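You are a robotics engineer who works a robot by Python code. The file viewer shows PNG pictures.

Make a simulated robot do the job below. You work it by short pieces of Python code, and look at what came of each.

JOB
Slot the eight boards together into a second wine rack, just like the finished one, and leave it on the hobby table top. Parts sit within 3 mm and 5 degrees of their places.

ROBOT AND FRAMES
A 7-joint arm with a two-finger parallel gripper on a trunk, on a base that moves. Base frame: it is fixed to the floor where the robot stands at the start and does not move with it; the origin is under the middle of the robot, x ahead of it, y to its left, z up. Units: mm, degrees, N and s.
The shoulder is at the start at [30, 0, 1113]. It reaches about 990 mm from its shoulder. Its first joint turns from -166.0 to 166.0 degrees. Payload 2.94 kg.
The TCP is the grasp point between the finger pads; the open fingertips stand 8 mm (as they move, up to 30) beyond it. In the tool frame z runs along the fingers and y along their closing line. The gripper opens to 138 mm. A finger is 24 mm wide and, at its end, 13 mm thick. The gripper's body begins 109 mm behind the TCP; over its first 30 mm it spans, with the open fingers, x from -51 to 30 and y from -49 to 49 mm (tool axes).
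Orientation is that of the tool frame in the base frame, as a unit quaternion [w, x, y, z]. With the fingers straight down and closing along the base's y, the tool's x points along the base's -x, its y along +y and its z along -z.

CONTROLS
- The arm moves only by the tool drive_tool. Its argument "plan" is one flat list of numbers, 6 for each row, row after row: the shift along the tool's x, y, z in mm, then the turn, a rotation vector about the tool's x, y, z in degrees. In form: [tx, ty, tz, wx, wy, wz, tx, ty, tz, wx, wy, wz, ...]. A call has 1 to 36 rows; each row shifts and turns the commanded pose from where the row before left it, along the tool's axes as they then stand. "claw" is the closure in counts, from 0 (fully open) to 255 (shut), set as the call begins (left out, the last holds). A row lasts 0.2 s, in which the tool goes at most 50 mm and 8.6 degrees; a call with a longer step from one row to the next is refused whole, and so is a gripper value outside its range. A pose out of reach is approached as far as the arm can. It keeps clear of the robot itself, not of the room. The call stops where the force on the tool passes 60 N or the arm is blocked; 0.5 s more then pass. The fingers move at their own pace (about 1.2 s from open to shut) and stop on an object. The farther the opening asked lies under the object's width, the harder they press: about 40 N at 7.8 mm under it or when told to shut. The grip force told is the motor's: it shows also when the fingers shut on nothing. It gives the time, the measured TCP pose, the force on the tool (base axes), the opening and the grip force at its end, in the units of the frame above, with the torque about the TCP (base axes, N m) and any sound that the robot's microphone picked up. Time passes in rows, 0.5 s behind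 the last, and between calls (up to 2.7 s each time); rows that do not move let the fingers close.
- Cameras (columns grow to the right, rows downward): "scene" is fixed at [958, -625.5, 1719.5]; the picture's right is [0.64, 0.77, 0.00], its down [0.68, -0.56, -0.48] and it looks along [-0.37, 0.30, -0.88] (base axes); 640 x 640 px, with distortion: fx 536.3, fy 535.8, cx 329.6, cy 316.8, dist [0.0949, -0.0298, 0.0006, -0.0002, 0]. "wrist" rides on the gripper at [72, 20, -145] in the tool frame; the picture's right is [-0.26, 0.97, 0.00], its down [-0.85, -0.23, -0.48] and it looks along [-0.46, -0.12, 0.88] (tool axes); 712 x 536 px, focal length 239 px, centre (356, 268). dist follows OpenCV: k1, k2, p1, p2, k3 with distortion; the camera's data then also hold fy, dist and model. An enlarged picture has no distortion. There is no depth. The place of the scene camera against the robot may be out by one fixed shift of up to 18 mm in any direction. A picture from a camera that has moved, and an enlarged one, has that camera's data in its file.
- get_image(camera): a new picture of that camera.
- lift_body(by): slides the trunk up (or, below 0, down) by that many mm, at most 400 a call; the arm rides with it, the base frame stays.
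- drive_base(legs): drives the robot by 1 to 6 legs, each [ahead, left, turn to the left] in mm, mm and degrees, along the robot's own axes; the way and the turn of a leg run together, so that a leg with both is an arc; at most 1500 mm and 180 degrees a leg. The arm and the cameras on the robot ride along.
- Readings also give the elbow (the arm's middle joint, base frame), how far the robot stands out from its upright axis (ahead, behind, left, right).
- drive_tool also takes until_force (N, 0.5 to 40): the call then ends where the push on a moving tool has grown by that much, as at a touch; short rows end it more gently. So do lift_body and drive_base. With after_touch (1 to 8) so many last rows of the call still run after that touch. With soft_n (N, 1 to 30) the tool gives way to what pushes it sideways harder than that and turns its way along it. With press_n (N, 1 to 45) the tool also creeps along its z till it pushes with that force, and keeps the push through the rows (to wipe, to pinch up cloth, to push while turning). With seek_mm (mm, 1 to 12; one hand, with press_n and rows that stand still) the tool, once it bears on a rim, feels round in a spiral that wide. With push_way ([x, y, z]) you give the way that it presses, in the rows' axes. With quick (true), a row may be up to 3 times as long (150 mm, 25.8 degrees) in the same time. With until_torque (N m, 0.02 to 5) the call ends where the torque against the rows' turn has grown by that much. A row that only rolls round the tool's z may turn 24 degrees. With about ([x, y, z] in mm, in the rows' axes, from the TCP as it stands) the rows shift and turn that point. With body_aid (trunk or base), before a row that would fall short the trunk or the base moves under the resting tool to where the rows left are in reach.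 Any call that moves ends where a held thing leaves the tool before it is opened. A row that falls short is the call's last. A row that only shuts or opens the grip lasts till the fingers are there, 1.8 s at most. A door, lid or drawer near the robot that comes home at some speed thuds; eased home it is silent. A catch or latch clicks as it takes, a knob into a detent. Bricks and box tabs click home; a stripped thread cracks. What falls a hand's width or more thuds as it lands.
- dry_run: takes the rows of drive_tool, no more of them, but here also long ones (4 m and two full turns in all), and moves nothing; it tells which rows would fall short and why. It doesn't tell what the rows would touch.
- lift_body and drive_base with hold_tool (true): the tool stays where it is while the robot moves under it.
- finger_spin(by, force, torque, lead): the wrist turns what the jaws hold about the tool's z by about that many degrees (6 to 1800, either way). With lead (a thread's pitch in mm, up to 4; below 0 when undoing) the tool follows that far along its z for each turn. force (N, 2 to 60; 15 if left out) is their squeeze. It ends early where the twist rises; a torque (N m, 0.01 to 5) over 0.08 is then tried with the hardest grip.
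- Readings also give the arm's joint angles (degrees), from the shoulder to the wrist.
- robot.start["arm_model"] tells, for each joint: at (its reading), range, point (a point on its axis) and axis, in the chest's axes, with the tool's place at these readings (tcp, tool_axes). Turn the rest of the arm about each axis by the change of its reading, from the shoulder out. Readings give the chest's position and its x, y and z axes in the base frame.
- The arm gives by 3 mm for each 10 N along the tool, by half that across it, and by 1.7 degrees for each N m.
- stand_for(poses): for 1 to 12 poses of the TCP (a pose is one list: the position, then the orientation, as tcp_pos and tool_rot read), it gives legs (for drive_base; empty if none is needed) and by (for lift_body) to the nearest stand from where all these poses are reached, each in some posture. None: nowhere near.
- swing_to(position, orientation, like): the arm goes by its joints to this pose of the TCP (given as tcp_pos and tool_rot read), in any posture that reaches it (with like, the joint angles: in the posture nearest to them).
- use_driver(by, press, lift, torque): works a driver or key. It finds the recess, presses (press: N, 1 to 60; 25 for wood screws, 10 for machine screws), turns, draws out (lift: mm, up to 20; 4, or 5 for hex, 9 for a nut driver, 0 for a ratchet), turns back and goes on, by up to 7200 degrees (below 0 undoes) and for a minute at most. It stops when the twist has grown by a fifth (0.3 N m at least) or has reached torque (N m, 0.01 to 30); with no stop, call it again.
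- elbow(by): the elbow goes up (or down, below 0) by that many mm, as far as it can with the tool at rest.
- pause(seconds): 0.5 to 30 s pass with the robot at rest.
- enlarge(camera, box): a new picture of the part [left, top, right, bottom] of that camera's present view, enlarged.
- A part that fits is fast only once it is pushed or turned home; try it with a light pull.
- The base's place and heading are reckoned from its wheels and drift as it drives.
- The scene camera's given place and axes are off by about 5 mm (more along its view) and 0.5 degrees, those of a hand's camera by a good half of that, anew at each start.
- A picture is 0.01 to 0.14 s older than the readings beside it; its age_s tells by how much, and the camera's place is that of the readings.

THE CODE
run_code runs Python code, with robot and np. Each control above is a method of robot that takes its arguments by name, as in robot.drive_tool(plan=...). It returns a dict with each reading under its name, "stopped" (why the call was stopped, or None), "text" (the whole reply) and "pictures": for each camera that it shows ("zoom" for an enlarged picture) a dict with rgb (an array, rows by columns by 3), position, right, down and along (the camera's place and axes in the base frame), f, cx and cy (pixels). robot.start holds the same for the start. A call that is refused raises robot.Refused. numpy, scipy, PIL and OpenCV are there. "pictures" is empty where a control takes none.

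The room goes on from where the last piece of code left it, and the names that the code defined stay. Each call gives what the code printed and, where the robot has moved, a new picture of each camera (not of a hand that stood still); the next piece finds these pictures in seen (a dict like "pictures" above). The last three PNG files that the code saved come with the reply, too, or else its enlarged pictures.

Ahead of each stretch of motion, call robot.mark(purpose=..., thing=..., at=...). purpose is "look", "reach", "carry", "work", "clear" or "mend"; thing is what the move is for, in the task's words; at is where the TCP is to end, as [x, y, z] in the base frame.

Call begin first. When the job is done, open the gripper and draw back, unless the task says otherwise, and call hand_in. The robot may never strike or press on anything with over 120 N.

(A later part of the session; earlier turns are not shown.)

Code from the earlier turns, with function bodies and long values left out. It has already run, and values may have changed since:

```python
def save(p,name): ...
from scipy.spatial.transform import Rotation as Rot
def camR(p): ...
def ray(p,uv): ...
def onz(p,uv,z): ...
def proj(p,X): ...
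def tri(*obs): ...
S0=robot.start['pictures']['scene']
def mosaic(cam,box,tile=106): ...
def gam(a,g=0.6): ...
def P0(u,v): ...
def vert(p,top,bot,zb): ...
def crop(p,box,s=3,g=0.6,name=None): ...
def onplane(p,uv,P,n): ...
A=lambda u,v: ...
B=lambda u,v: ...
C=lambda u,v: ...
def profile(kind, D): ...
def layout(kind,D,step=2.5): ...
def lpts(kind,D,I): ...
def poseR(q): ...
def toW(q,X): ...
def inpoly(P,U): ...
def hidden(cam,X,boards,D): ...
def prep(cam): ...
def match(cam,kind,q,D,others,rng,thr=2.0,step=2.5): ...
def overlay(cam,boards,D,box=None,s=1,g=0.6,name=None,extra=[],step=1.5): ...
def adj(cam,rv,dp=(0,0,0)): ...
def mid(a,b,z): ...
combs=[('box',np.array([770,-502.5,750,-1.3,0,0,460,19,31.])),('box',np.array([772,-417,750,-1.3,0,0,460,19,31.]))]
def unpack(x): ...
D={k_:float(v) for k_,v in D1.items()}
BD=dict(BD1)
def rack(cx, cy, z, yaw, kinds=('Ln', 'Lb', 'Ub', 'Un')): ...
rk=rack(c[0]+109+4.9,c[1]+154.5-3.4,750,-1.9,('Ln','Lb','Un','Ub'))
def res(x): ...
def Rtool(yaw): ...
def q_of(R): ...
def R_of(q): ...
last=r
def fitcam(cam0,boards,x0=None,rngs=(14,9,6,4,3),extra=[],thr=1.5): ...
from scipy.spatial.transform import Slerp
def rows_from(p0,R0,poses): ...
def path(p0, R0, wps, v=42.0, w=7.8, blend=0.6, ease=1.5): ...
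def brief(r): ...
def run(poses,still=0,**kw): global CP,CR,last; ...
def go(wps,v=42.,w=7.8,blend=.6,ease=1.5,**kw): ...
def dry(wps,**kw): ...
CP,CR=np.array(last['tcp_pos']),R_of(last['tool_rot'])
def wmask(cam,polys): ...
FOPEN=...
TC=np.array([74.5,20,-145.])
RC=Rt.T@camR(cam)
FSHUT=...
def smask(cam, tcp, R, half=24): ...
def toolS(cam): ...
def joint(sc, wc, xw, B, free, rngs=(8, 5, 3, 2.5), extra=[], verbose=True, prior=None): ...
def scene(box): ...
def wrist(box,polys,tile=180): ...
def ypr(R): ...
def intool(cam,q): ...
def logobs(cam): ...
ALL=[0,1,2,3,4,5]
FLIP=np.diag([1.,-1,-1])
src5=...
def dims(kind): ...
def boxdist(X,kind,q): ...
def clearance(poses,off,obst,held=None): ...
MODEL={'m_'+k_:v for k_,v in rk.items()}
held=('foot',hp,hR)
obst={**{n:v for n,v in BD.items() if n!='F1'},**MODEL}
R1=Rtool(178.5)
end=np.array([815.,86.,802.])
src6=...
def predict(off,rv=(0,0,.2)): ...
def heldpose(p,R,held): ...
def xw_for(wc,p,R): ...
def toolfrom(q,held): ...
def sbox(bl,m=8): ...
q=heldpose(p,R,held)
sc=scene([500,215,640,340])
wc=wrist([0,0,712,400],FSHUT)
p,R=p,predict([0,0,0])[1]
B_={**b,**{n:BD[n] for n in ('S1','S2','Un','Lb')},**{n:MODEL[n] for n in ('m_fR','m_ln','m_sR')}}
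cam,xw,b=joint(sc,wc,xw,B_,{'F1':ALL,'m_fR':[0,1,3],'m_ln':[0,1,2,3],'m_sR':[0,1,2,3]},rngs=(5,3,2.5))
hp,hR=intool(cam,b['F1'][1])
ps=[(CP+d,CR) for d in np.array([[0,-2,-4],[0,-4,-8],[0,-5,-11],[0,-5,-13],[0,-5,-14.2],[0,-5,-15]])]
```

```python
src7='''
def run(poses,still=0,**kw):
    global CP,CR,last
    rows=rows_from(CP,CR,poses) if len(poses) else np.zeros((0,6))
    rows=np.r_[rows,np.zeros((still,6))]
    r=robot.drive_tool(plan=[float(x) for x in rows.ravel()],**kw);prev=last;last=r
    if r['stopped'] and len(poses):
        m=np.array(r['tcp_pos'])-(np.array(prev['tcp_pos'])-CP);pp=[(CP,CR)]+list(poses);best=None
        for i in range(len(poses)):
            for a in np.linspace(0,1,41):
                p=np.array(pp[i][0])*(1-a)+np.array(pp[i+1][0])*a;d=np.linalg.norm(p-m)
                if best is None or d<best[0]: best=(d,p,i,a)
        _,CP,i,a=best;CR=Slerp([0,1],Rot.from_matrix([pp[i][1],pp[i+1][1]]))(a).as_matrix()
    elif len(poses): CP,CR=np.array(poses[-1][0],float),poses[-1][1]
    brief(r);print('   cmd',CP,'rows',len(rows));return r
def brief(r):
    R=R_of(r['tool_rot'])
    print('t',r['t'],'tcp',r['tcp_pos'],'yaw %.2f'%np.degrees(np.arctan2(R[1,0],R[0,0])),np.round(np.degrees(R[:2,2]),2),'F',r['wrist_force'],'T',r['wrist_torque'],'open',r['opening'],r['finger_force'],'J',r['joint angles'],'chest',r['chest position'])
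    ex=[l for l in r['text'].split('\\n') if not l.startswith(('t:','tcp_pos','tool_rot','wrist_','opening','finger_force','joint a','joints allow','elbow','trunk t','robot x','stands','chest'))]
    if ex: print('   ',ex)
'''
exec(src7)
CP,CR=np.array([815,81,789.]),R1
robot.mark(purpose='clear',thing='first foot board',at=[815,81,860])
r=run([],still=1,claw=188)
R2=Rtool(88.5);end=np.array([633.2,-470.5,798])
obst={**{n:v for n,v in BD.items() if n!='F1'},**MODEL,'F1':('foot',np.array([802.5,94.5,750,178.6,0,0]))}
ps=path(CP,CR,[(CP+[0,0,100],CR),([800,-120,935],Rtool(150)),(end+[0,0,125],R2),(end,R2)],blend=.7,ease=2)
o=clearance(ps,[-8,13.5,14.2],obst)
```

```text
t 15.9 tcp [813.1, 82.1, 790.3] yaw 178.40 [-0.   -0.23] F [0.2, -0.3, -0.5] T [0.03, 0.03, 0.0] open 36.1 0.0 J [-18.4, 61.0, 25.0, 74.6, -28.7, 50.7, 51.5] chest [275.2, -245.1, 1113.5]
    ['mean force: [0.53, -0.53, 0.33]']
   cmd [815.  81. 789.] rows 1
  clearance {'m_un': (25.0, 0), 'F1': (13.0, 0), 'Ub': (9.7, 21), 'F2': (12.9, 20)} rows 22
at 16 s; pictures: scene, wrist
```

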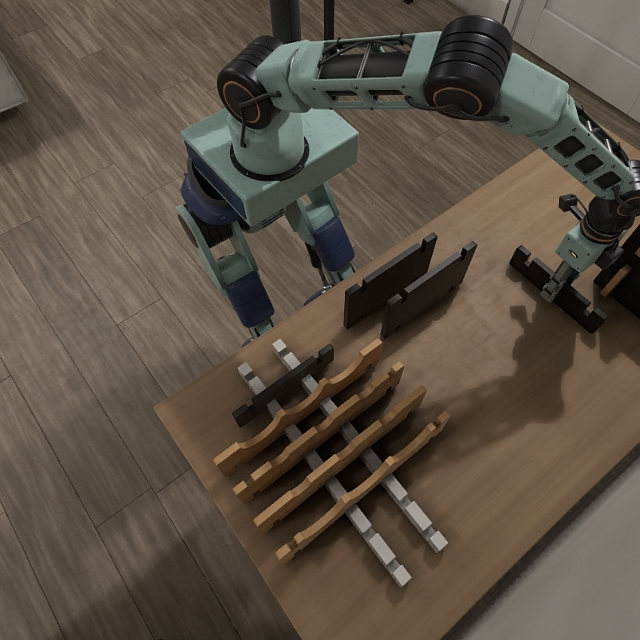

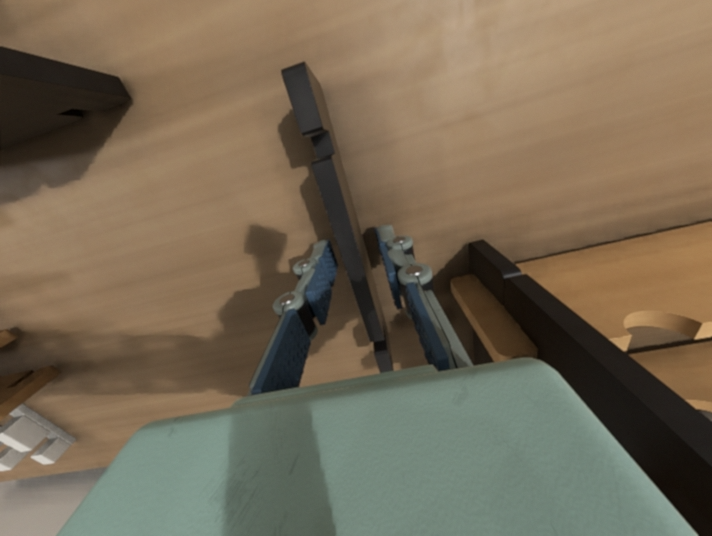

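```python
robot.mark(purpose='reach',thing='second foot board',at=[float(v) for v in end])
r=run(ps)
p,R=predict([-7.5,15,14.2])
sc=scene(sbox([BD['F2']]));smask(sc,p,R,36)
wc=wrist([270,0,712,400],FOPEN)
del BD['F1']
cam,xw,b=joint(sc,wc,xw_for(wc,p,R),BD,{'F2':[0,1,3]},extra=combs,rngs=(10,6,4,2.5));logobs(cam)
hp,hR=intool(cam,b['F2'][1]);print(hp,Rot.from_matrix(hR@FLIP).as_rotvec(degrees=True))
PL={'fL':obst['F1']}
sc=scene(sbox([PL['fL']]));_,_,PL=joint(sc,None,None,PL,{'fL':[0,1,3]})
```

```text
t 20.7 tcp [633.0, -469.0, 800.6] yaw 88.54 [-0.25 -0.4 ] F [0.0, -0.9, -0.3] T [0.02, 0.02, 0.01] open 36.1 0.0 J [34.9, 35.7, 1.0, 123.2, -2.9, 21.1, 59.9] chest [275.3, -245.1, 1113.5]
   cmd [ 633.2 -470.5  798. ] rows 22
  fit [('s', 'F2', 248, 0.16), ('w', 'F2', 334, 0.33), ('w', 'Ub', 210, 0.24), ('w', 'Ln', 258, 0.3), ('w', 'Un', 124, 0.41), ('w', 'Lb', 76, 0.38)]
  xw [ 0.14  0.28  0.23 -5.81 19.17 13.73]
   F2 [ 625.06 -456.66  759.02   88.73    0.     -0.05]
  tool in scene [ 625.51 -453.76  814.63] (np.float64(88.6), array([-0.3 , -0.37])) minus cmd [-7.69 16.74 16.63] [-0.37  0.3   0.1 ] minus read [-7.49 15.24 14.03] [0.03 0.05 0.06]
[-2.55 -0.1  55.62] [-0.34  0.38 -0.13]
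  fit [('s', 'fL', 374, 0.23)]
   fL [802.93  94.44 750.   178.57   0.     0.  ]
at 21 s; pictures: scene, wrist, 104_zoom.png, 105_zoom.png, 106_zoom.png
```

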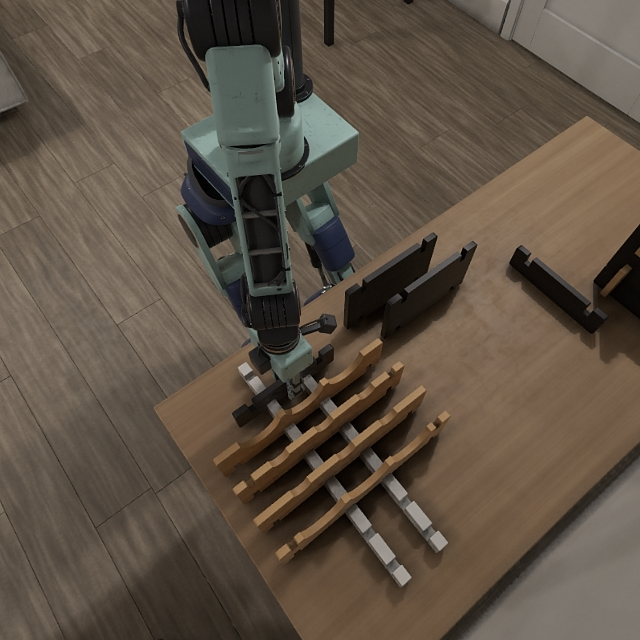

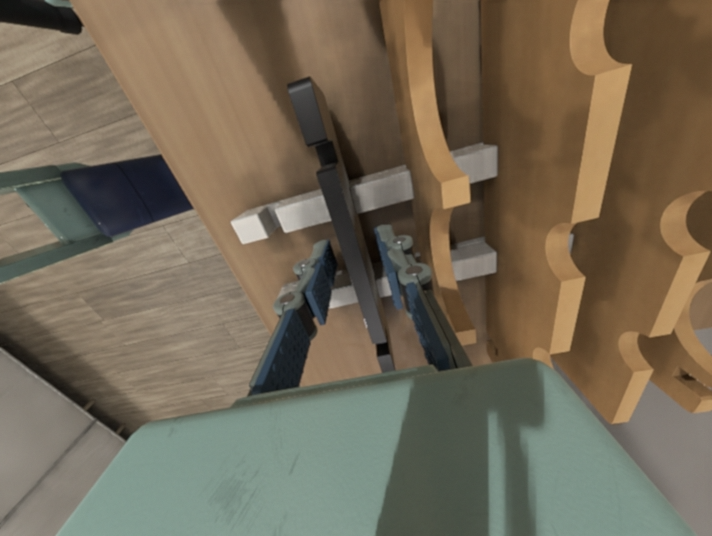

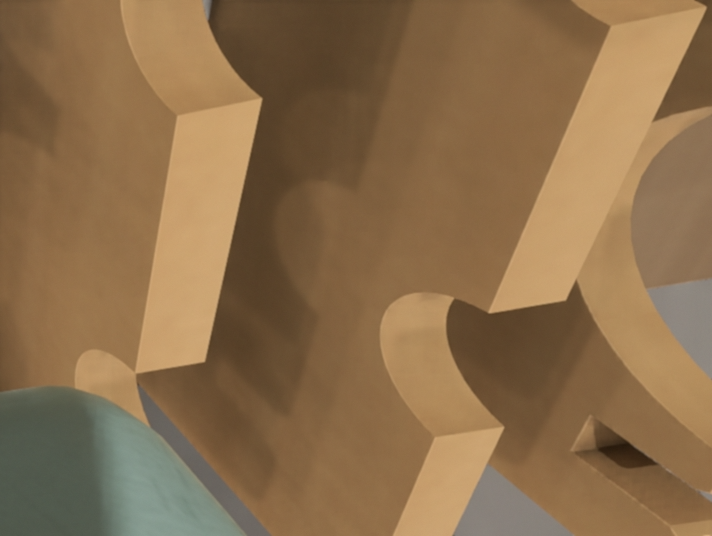

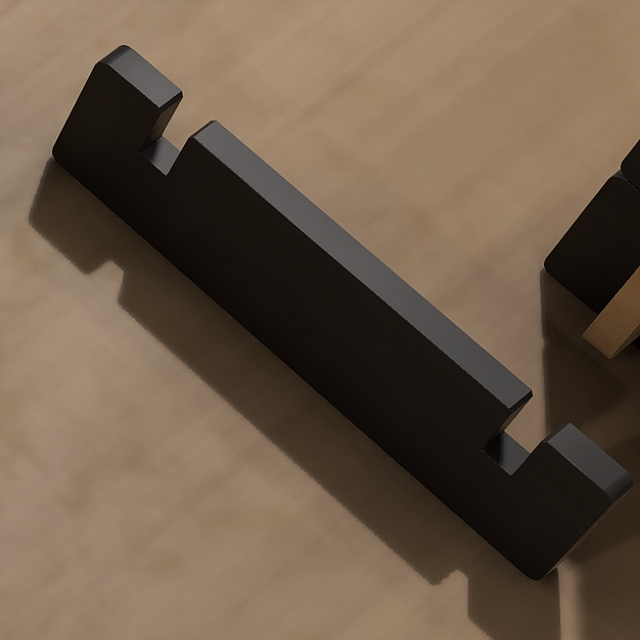

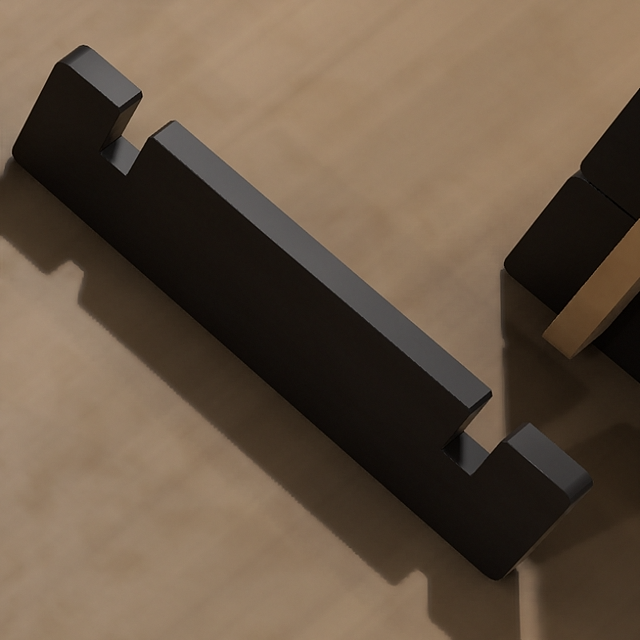

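```python
r=run([],still=1,claw=255)
wc=wrist([270,0,712,400],FSHUT);p,R=predict([-7.5,15,14.2])
sc=scene(sbox([BD['F2']]));smask(sc,p,R)
cam,xw,b=joint(sc,wc,xw_for(wc,p,R),BD,{'F2':ALL},extra=combs,rngs=(6,4,2.5));logobs(cam)
hp,hR=intool(cam,b['F2'][1]);print(hp,Rot.from_matrix(hR@FLIP).as_rotvec(degrees=True));held=('foot',hp,hR)
del BD['F2']
qL=PL['fL'][1];goal=np.r_[toW(qL,np.array([0,D['s2'],0])),qL[3],0,0];print('goal',goal)
pt,Rt_=toolfrom(goal,held);end=pt-[-9,14.4,13.4]+[0,0,9];R1=Rot.from_rotvec([-.02,-.1,-.15],degrees=True).as_matrix()@Rt_
CP,CR=np.array(last['tcp_pos']),R_of(last['tool_rot'])
obst={**BD,**MODEL,**PL}
ps=path(CP,CR,[(CP+[0,0,130],CR),([790,-400,930],Rtool(115)),(np.r_[end[:2],915],R1),(end,R1)],blend=.7,ease=2)
o=clearance(ps,[-8,15,14],obst,held)
save(np.zeros((8,8,3),np.uint8),'a.png')
```

```text
t 21.4 tcp [632.8, -468.6, 800.6] yaw 88.54 [-0.09 -0.4 ] F [1.1, -0.4, 1.3] T [0.0, 0.0, -0.01] open 12.1 39.9 J [34.9, 35.6, 1.1, 123.3, -2.9, 21.0, 59.9] chest [275.3, -245.1, 1113.5]
    ['mean force: [0.1, 0.22, 0.12]']
   cmd [ 633.2 -470.5  798. ] rows 1
  fit [('s', 'F2', 246, 0.2), ('w', 'F2', 267, 0.32), ('w', 'Ub', 284, 0.18), ('w', 'Ln', 257, 0.4), ('w', 'Un', 124, 0.41), ('w', 'Lb', 75, 0.32)]
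  xw [ 0.14  0.24  0.23 -5.85 19.04 13.65]
   F2 [ 624.95 -456.86  759.7    88.62    0.08   -1.  ]
  tool in scene [ 625.36 -453.43  814.53] (np.float64(88.64), array([-0.21, -0.38])) minus cmd [-7.84 17.07 16.53] [-0.38  0.21  0.14] minus read [-7.44 15.17 13.93] [0.02 0.12 0.1 ]
[-3.07 -0.13 54.86] [-1.2   0.3   0.02]
goal [ 795.5  -202.68  750.    178.57    0.      0.  ]
  clearance {'Ub': (10.2, 1), 'Ln': (33.0, 12), 'Un': (30.6, 13), 'Lb': (29.4, 14), 'S2': (26.0, 15)} rows 21
at 21 s; pictures: scene, wrist, a.png
```

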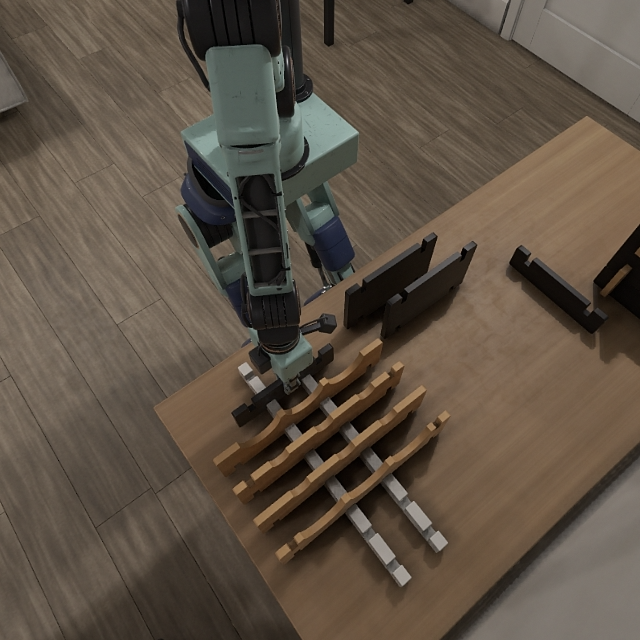

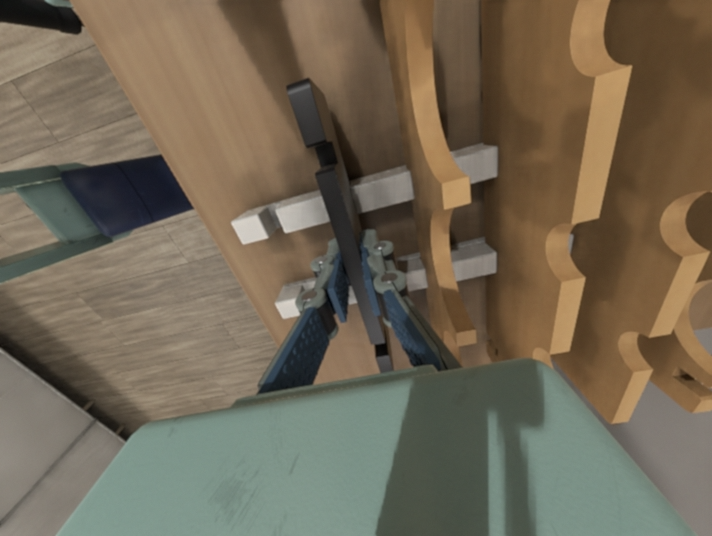

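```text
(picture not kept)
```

```python
held=('foot',np.array([-3.0,-0.5,54.9]),Rot.from_rotvec([-.5,.3,0],degrees=True).as_matrix()@FLIP)
pt,Rt_=toolfrom(goal,held);end=pt-[-9,14.4,13.4]+[0,0,9];R1=Rot.from_rotvec([-.02,-.1,-.15],degrees=True).as_matrix()@Rt_
ps=path(CP,CR,[(CP+[0,0,130],CR),([790,-400,930],Rtool(115)),(np.r_[end[:2],915],R1),(end,R1)],blend=.7,ease=2)
robot.mark(purpose='carry',thing='second foot board',at=[float(v) for v in end-[0,0,9]])
r=run(ps)
def look(held,known,free={},off=[-8.5,14.4,13.5],wbox=[0,0,712,400],coarse=True,show=True,polys=None,half=24):
    global sc,wc,cam
    p,R=predict(off,(0,.12,.15));q=heldpose(p,R,held)
    sc=scene(sbox([(held[0],q)]+[known[n] for n in free]));smask(sc,p,R,half);wc=wrist(wbox,polys or FSHUT)
    b={'H':(held[0],q),**known}
    cam,xw,b=joint(sc,wc,xw_for(wc,p,R),b,{'H':ALL,**free},rngs=(12,8,5,3,2.5) if coarse else (6,4,2.5),extra=combs);logobs(cam)
    hp,hR=intool(cam,b['H'][1]);print('  in hand',hp,Rot.from_matrix(hR@FLIP).as_rotvec(degrees=True))
    if show:
        overlay(sc,list(b.values()),D,s=min(1.5,1100/max(sc['rgb'].shape)),name='a.png',step=3);overlay(cam,list(b.values()),D,s=.5,name='b.png',step=3)
    else: save(np.zeros((8,8,3),np.uint8),'a.png')
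    return (held[0],hp,hR),b
held,b=look(held,{**BD,**PL},{'fL':[0,1,3]});print('goal',goal,'err',b['H'][1]-goal)
```

```text
t 26.0 tcp [799.7, -217.1, 801.1] yaw 178.05 [ 0.57 -0.35] F [0.1, 0.0, -1.2] T [0.0, 0.0, -0.03] open 12.1 39.8 J [11.9, 45.8, 20.1, 103.4, -26.2, 35.0, 25.9] chest [276.2, -244.2, 1113.8]
   cmd [ 801.23 -216.02  800.48] rows 21
  fit [('s', 'H', 305, 0.3), ('s', 'fL', 227, 0.21), ('w', 'H', 271, 0.19), ('w', 'Ub', 205, 0.22), ('w', 'Ln', 251, 0.32), ('w', 'Un', 294, 0.37), ('w', 'Lb', 189, 0.33), ('w', 'S2', 58, 0.15), ('w', 'fL', 34, 0.33)]
  xw [-0.3   0.25  0.12 -9.09 15.11 13.55]
   H [ 794.85 -203.6   760.56  178.1     0.02   -0.32]
   fL [803.09  94.45 750.   178.57   0.     0.  ]
  tool in scene [ 791.57 -202.78  814.66] (np.float64(178.24), array([ 0.32, -0.48])) minus cmd [-9.66 13.24 14.18] [ 0.05  0.06 -0.18] minus read [-8.13 14.32 13.56] [-0.12  0.24  0.18]
  in hand [-2.98 -0.29 54.12] [-0.78  0.32  0.14]
goal [ 795.5  -202.68  750.    178.57    0.      0.  ] err [-0.65 -0.93 10.56 -0.47  0.02 -0.32]
at 26 s; pictures: scene, wrist, a.png, b.png
```

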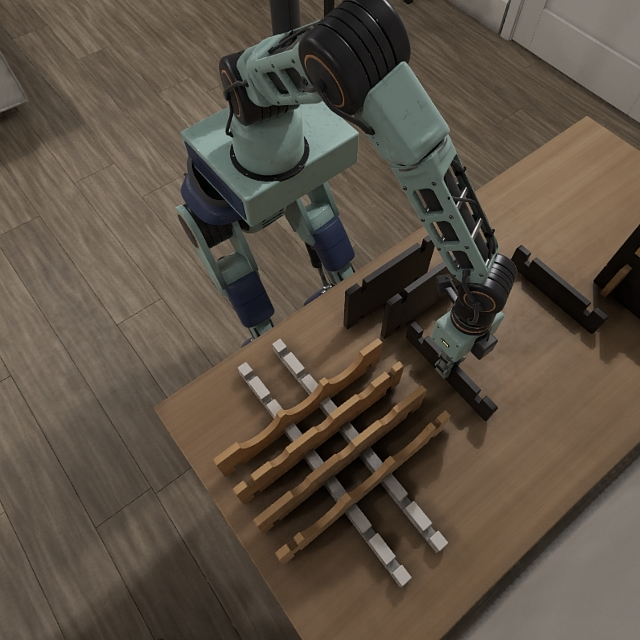

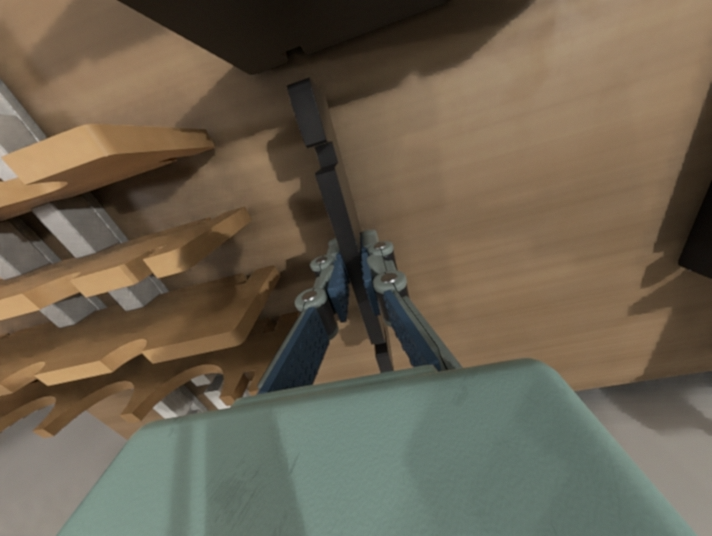

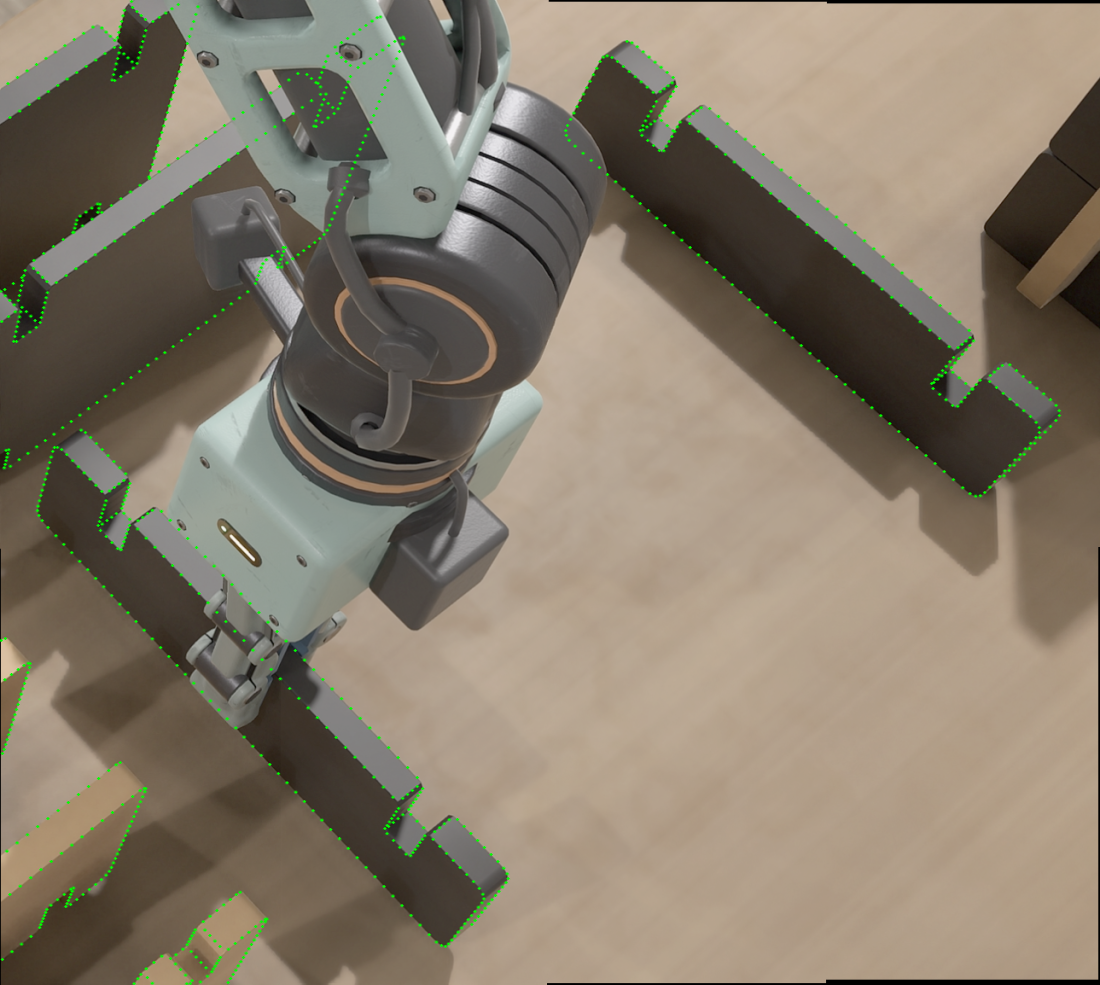

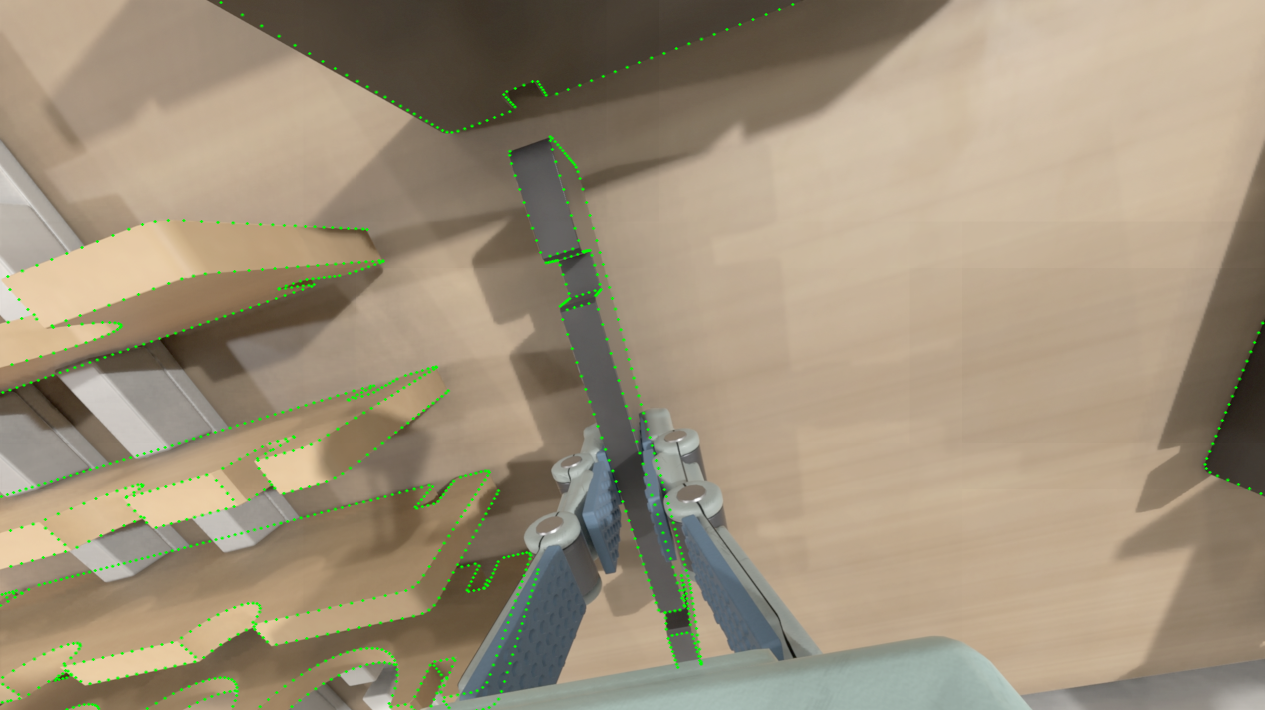

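```python
def corr(qnow,qgoal,held):
    p0,R0=toolfrom(qnow,held);p1,R1=toolfrom(qgoal,held);return CP+(p1-p0),R1@R0.T@CR
goal[0]+=.1
p1,R1=corr(b['H'][1],goal,held)
ps=[(p1+[0,0,dz],R1) for dz in (7,3.5,1.2)]
r=run(ps)
held,b=look(held,{**BD,**PL},coarse=False,show=False);print('err',b['H'][1]-goal)
```

```text
t 27.0 tcp [801.2, -216.3, 792.6] yaw 178.63 [ 0.34 -0.35] F [0.2, 0.2, -1.6] T [0.0, 0.05, -0.02] open 12.1 39.8 J [11.9, 47.4, 20.4, 102.7, -27.8, 34.5, 26.7] chest [275.2, -242.8, 1114.6]
   cmd [ 802.   -214.82  791.12] rows 3
  fit [('s', 'H', 307, 0.25), ('w', 'H', 273, 0.17), ('w', 'Ub', 173, 0.2), ('w', 'Ln', 240, 0.34), ('w', 'Un', 270, 0.38), ('w', 'Lb', 139, 0.32), ('w', 'S2', 56, 0.23), ('w', 'fL', 24, 0.32)]
  xw [-0.25  0.16  0.1  -9.7  15.54 13.32]
   H [ 796.88 -202.09  751.72  178.58    0.01   -0.28]
  tool in scene [ 793.61 -201.26  805.91] (np.float64(178.72), array([ 0.3 , -0.49])) minus cmd [-8.39 13.56 14.79] [ 0.35  0.06 -0.17] minus read [-7.59 15.04 13.31] [-0.14  0.04  0.09]
  in hand [-2.99 -0.3  54.21] [-0.76  0.3   0.14]
err [ 1.28  0.59  1.72  0.01  0.01 -0.28]
at 27 s; pictures: scene, wrist, a.png
```

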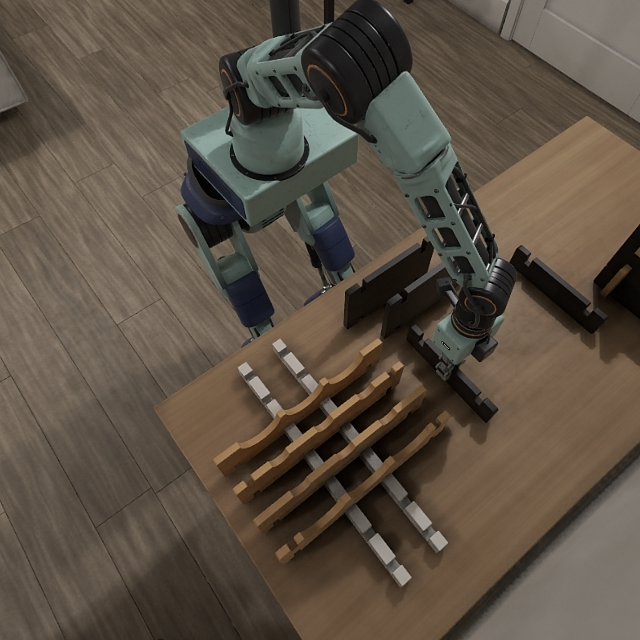

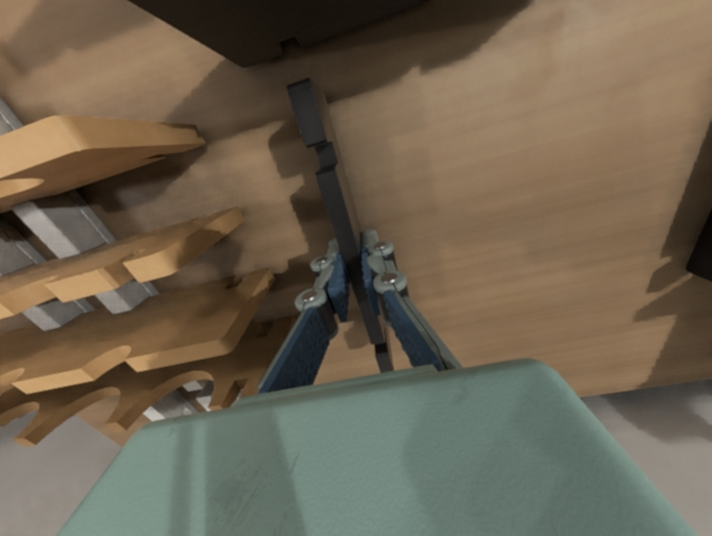

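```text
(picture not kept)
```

```python
r=run([(CP+[-1.0,-.5,-.5],CR),(CP+[-1.0,-.5,-2.2],CR)])
held,b=look(held,{**BD,**PL},coarse=False,show=False);print('err',b['H'][1]-goal)
```

```text
t 27.6 tcp [801.0, -216.5, 792.5] yaw 178.63 [ 0.45 -0.35] F [0.3, 0.5, 5.4] T [0.0, 0.21, 0.07] open 12.1 39.6 J [12.0, 47.5, 20.5, 102.7, -27.7, 34.5, 26.6] chest [274.9, -242.7, 1114.7]
   cmd [ 801.   -215.32  788.92] rows 2
  fit [('s', 'H', 306, 0.28), ('w', 'H', 272, 0.19), ('w', 'Ub', 175, 0.22), ('w', 'Ln', 234, 0.36), ('w', 'Un', 269, 0.39), ('w', 'Lb', 140, 0.3), ('w', 'S2', 55, 0.31), ('w', 'fL', 25, 0.3)]
  xw [-0.26  0.19  0.11 -9.67 15.57 13.29]
   H [ 796.57 -202.24  751.69  178.61   -0.01   -0.3 ]
  tool in scene [ 793.34 -201.45  805.84] (np.float64(178.75), array([ 0.3 , -0.44])) minus cmd [-7.66 13.87 16.93] [ 0.41  0.06 -0.13] minus read [-7.66 15.05 13.34] [-0.09  0.16  0.13]
  in hand [-2.96 -0.31 54.17] [-0.72  0.32  0.14]
err [ 0.98  0.44  1.69  0.04 -0.01 -0.3 ]
at 28 s; pictures: scene, wrist, a.png
```

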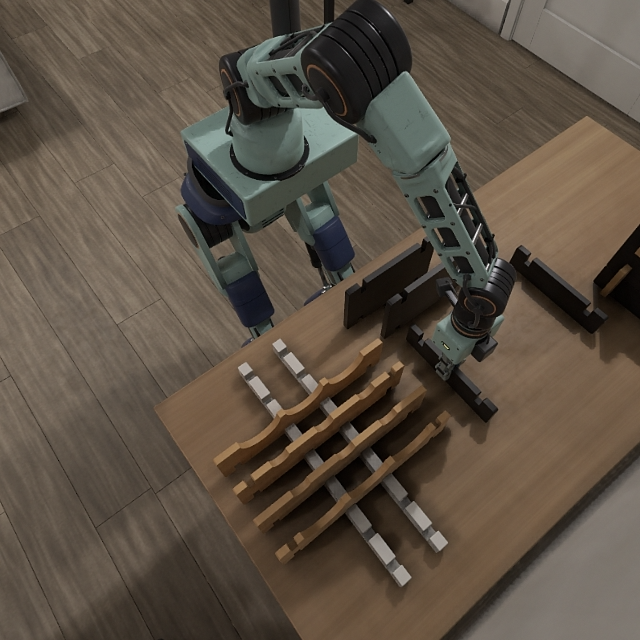

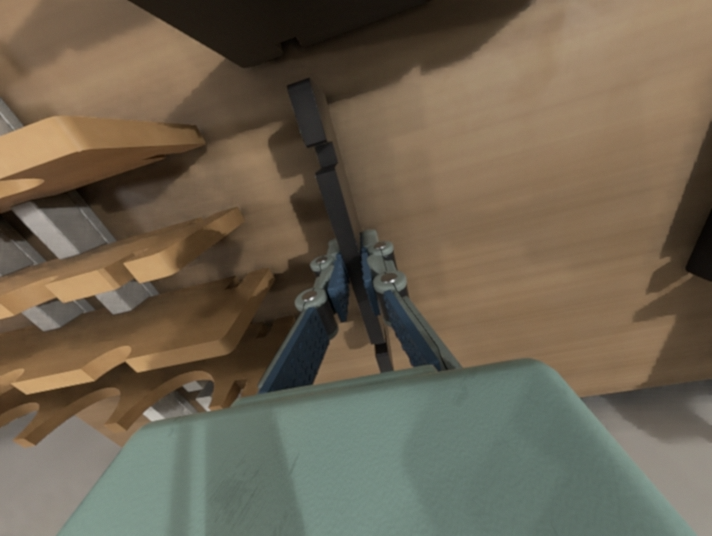

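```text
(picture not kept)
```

```python
r=run([(CP+[0,-.9,2.6],CR),(CP+[0,-.9,1.6],CR)])
PL['fL']=('foot',np.array([803.3,93.55,751.2,178.57,0,0]))
held,b=look(held,{**BD,**PL},{'fL':[0,1,2,3]},coarse=False,show=False)
goal=np.r_[toW(PL['fL'][1],np.array([0,D['s2'],0])),qL[3],0,0];print('err',b['H'][1]-goal)
```

```text
t 28.1 tcp [799.9, -216.1, 792.2] yaw 178.63 [ 0.45 -0.35] F [0.6, 0.2, 2.0] T [-0.01, 0.25, -0.03] open 12.1 40.6 J [12.1, 47.3, 20.5, 102.9, -27.7, 34.3, 26.6] chest [275.2, -242.8, 1114.5]
   cmd [ 801.   -216.22  790.52] rows 2
  fit [('s', 'H', 305, 0.28), ('s', 'fL', 224, 0.24), ('w', 'H', 273, 0.17), ('w', 'Ub', 177, 0.23), ('w', 'Ln', 233, 0.31), ('w', 'Un', 270, 0.39), ('w', 'Lb', 135, 0.31), ('w', 'S2', 60, 0.5), ('w', 'fL', 24, 0.07)]
  xw [-0.34  0.15  0.1  -9.42 16.64 13.13]
   H [ 796.03 -202.97  751.76  178.54   -0.01   -0.31]
   fL [803.18  93.36 751.41 178.57   0.     0.  ]
  tool in scene [ 792.77 -202.18  806.07] (np.float64(178.69), array([ 0.31, -0.36])) minus cmd [-8.23 14.04 15.55] [ 0.48  0.06 -0.2 ] minus read [-7.13 13.92 13.87] [-0.01  0.15  0.06]
  in hand [-2.98 -0.39 54.33] [-0.66  0.32  0.15]
err [ 0.15  0.59  0.56 -0.03 -0.01 -0.31]
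at 28 s; pictures: scene, wrist, a.png
```

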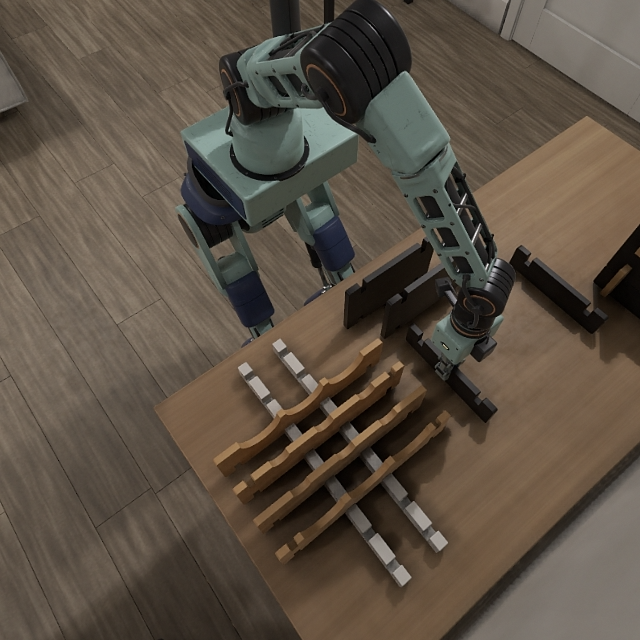

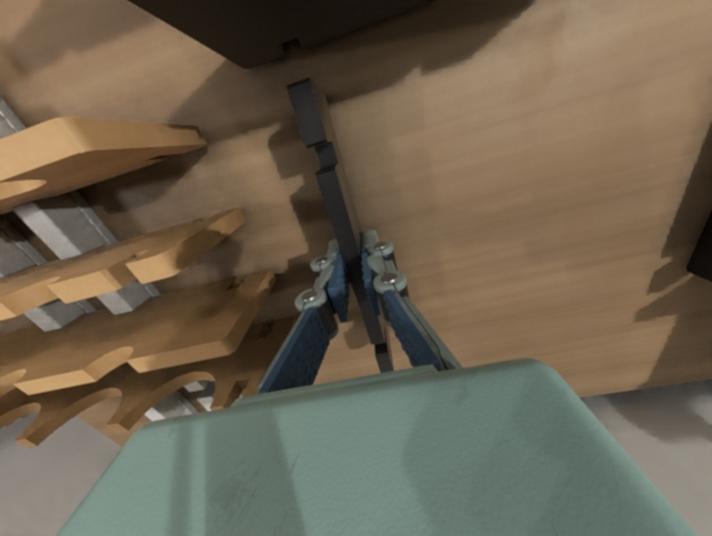

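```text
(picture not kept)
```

```python
src8='''
DR=Rot.from_rotvec([0,-.12,-.12],degrees=True).as_matrix()
def rebase():
    global CP,CR
    CP,CR=np.array(last['tcp_pos']),R_of(last['tool_rot'])
def grasp_pose(q,h,off): 
    R=Rtool(q[3]);return q[:3]+[0,0,h]+R@[0,.5,0]-np.array(off),DR@R
def look_open(name,known,free={},off=[-7.7,15,13.8],polys=None,dof=[0,1,3],half=36):
    global sc,wc,cam
    p,R=predict(off,(0,.12,.12));sc=scene(sbox([known[name]]+[known[n] for n in free]));smask(sc,p,R,half);wc=wrist([0,0,712,400],polys or FOPEN)
    cam,xw,b=joint(sc,wc,xw_for(wc,p,R),known,{name:dof,**free},extra=combs,rngs=(10,6,4,2.5));logobs(cam)
    hp,hR=intool(cam,b[name][1]);print('  in hand',hp,Rot.from_matrix(hR@FLIP).as_rotvec(degrees=True));save(np.zeros((8,8,3),np.uint8),'a.png')
    return (b[name][0],hp,hR),b
'''
exec(src8)
PL['fL']=b['fL'];PL['fR']=('foot',np.r_[b['H'][1][:4],0,0])
robot.mark(purpose='clear',thing='second foot board',at=[800,-216,880])
r=run([],still=1,claw=190);rebase()
end,R2=grasp_pose(BD['Ln'][1],62,[-7.6,15,13.8])
ps=path(CP,CR,[(CP+[0,0,100],CR),(np.r_[end[:2],905],R2),(end,R2)],blend=.6,ease=2)
o=clearance(ps,[-7.6,15,13.8],{**BD,**PL,**MODEL})
assert min(v[0] for v in o.values())>7
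robot.mark(purpose='reach',thing='lower neck rail',at=[float(v) for v in end])
r=run(ps)
held,b=look_open('Ln',{**BD,**PL},{'fR':[0,1,3],'fL':[0,1,3]})
```

```text
t 28.9 tcp [800.7, -216.8, 791.3] yaw 179.08 [ 0.46 -0.23] F [0.4, -0.3, -0.2] T [0.02, 0.01, -0.02] open 35.4 0.2 J [12.1, 47.5, 20.5, 102.9, -27.9, 34.3, 26.2] chest [275.2, -242.8, 1114.5]
    ['mean force: [-0.33, -0.15, 0.11]']
   cmd [ 801.   -216.22  790.52] rows 1
  clearance {'fR': (12.0, 0), 'Un': (9.1, 17), 'Ln': (12.5, 16), 'Ub': (10.0, 18)} rows 19
t 33.1 tcp [748.0, -474.6, 810.3] yaw 88.38 [ 0.08 -0.24] F [0.0, 0.2, 0.3] T [0.0, 0.01, -0.01] open 35.4 0.0 J [29.4, 43.4, 2.8, 102.4, -3.9, 34.1, 67.3] chest [276.3, -243.6, 1113.4]
   cmd [ 748.28 -474.34  807.22] rows 19
  fit [('s', 'Ln', 360, 0.17), ('s', 'fL', 373, 0.23), ('s', 'fR', 375, 0.23), ('w', 'Ub', 328, 0.19), ('w', 'Ln', 307, 0.35), ('w', 'Un', 172, 0.32), ('w', 'Lb', 352, 0.29), ('w', 'S1', 39, 0.57)]
  xw [ 0.1   0.25  0.08 -6.56 18.64 12.87]
   Ln [ 740.17 -459.33  759.02   88.71    0.      0.07]
   fR [ 795.68 -203.1   751.76  178.63    0.      0.  ]
   fL [803.18  93.39 751.41 178.54   0.     0.  ]
  tool in scene [ 739.5  -460.42  823.82] (np.float64(88.44), array([ 0.07, -0.29])) minus cmd [-8.78 13.92 16.6 ] [-0.29  0.05 -0.17] minus read [-8.5  14.18 13.52] [-0.05  0.01  0.06]
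  in hand [ 1.43  0.56 64.79] [ 0.15  0.29 -0.27]
at 33 s; pictures: scene, wrist, a.png
```

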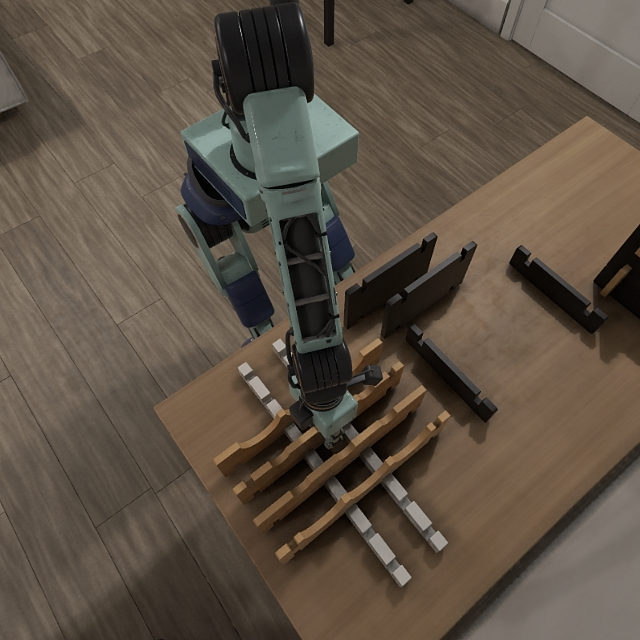

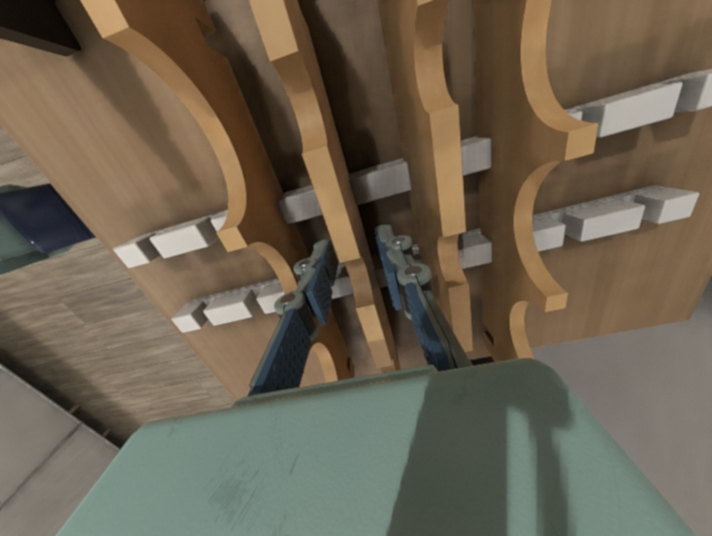

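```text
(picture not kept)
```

```python
src9='''
def slots(kq):
    k,q=kq;s=(D['s1'] if k in('foot','side') else D['s2'])/2;return toW(q,np.array([[-s,0,dims(k)[1]],[s,0,dims(k)[1]]]))
def railgoal(a,b,near):
    # pose with the rail's bottom level with the tops of a (right) and b (left)
    A,B=[sorted(slots(x),key=lambda v:v[0])[0 if near else 1] for x in (a,b)];d=B-A
    print('  span',np.linalg.norm(d).round(2),'of',round(D['s2'],2))
    return np.r_[(A+B)/2,np.degrees(np.arctan2(d[1],d[0])),-np.degrees(d[2]/np.linalg.norm(d)),0]
def sidegoal(a,b,left):
    A,B=[sorted(slots(x),key=lambda v:v[1])[1 if left else 0] for x in (a,b)];d=A-B
    print('  span',np.linalg.norm(d).round(2),'of',round(D['s1'],2))
    return np.r_[(A+B)/2,np.degrees(np.arctan2(d[1],d[0])),-np.degrees(d[2]/np.linalg.norm(d)),0]
def rz(a): return Rot.from_euler('z',a,degrees=True).as_matrix()
'''
exec(src9)
PL={n:b[n] for n in PL}
r=run([(CP+[.9,0,-1],rz(.2)@CR)],still=1,claw=255)
if r['finger_force']<30: r=run([],still=1)
rebase();del BD['Ln']
held=('Ln',np.array([1.4,-.5,63.5]),Rot.from_rotvec([0,.29,0],degrees=True).as_matrix()@FLIP)
goal=railgoal(PL['fR'],PL['fL'],True);print(goal)
pt,Rt_=toolfrom(goal,held);end=pt-[-7.8,14.4,13.5]+[0,0,9];R1=DR@Rt_
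ps=path(CP,CR,[(CP+[0,0,100],CR),(end+[0,0,35],R1),(end,R1)],blend=.6,ease=2)
o=clearance(ps,[-8,14.4,13.5],{**BD,**PL,**MODEL},held)
assert min(v[0] for v in o.values())>7 and r['finger_force']>30
robot.mark(purpose='carry',thing='lower neck rail',at=[float(v) for v in end-[0,0,59]])
r=run(ps)
held,b=look(held,{**BD,**PL},{'fR':[0,1,3],'fL':[0,1,3]});goal=railgoal(b['fR'],b['fL'],True);print('err',b['H'][1]-goal)
```

```text
t 33.9 tcp [747.9, -475.9, 809.3] yaw 88.38 [-0.   -0.32] F [0.9, -0.2, -0.2] T [-0.02, 0.02, 0.02] open 12.1 39.6 J [29.3, 43.6, 2.8, 102.3, -4.0, 34.0, 67.3] chest [276.4, -243.7, 1113.3]
   cmd [ 749.18 -474.34  806.22] rows 2
  span 296.69 of 297.21
[725.03 -53.01 810.97  88.55   0.07   0.  ]
  clearance {'Ub': (9.3, 1), 'Un': (9.8, 0), 'S2': (18.9, 14), 'fL': (9.0, 14), 'fR': (9.0, 14)} rows 15
t 37.4 tcp [732.7, -68.0, 868.5] yaw 88.70 [ 0.24 -0.41] F [-0.5, -0.5, -1.4] T [0.03, -0.03, 0.01] open 12.1 39.7 J [-16.9, 32.9, 7.6, 110.3, -7.5, 37.3, 120.3] chest [276.5, -243.6, 1113.5]
   cmd [733.31 -68.43 869.97] rows 15
  fit [('s', 'H', 285, 0.19), ('s', 'fL', 279, 0.22), ('s', 'fR', 318, 0.2), ('w', 'H', 246, 0.28), ('w', 'Ub', 6, 0.53), ('w', 'Un', 14, 0.2), ('w', 'Lb', 55, 0.26), ('w', 'S1', 147, 0.28), ('w', 'S2', 252, 0.26), ('w', 'fL', 68, 0.2), ('w', 'fR', 193, 0.38)]
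  xw [-0.1   0.07  0.17 -8.14 16.38 11.84]
   H [724.22 -53.54 816.41  88.63  -0.25  -1.01]
   fR [ 795.75 -203.14  751.76  178.67    0.      0.  ]
   fL [803.09  93.37 751.41 178.54   0.     0.  ]
  tool in scene [724.28 -55.09 880.21] (np.float64(88.81), array([ 0.3, -0.6])) minus cmd [-9.02 13.34 10.24] [-0.24 -0.19  0.38] minus read [-8.42 12.91 11.71] [-0.19 -0.06  0.11]
  in hand [ 2.21 -0.45 63.78] [-0.69  0.83  0.2 ]
  span 296.77 of 297.21
err [-0.8  -0.47  5.45  0.04 -0.31 -1.01]
at 37 s; pictures: scene, wrist, a.png, b.png
```

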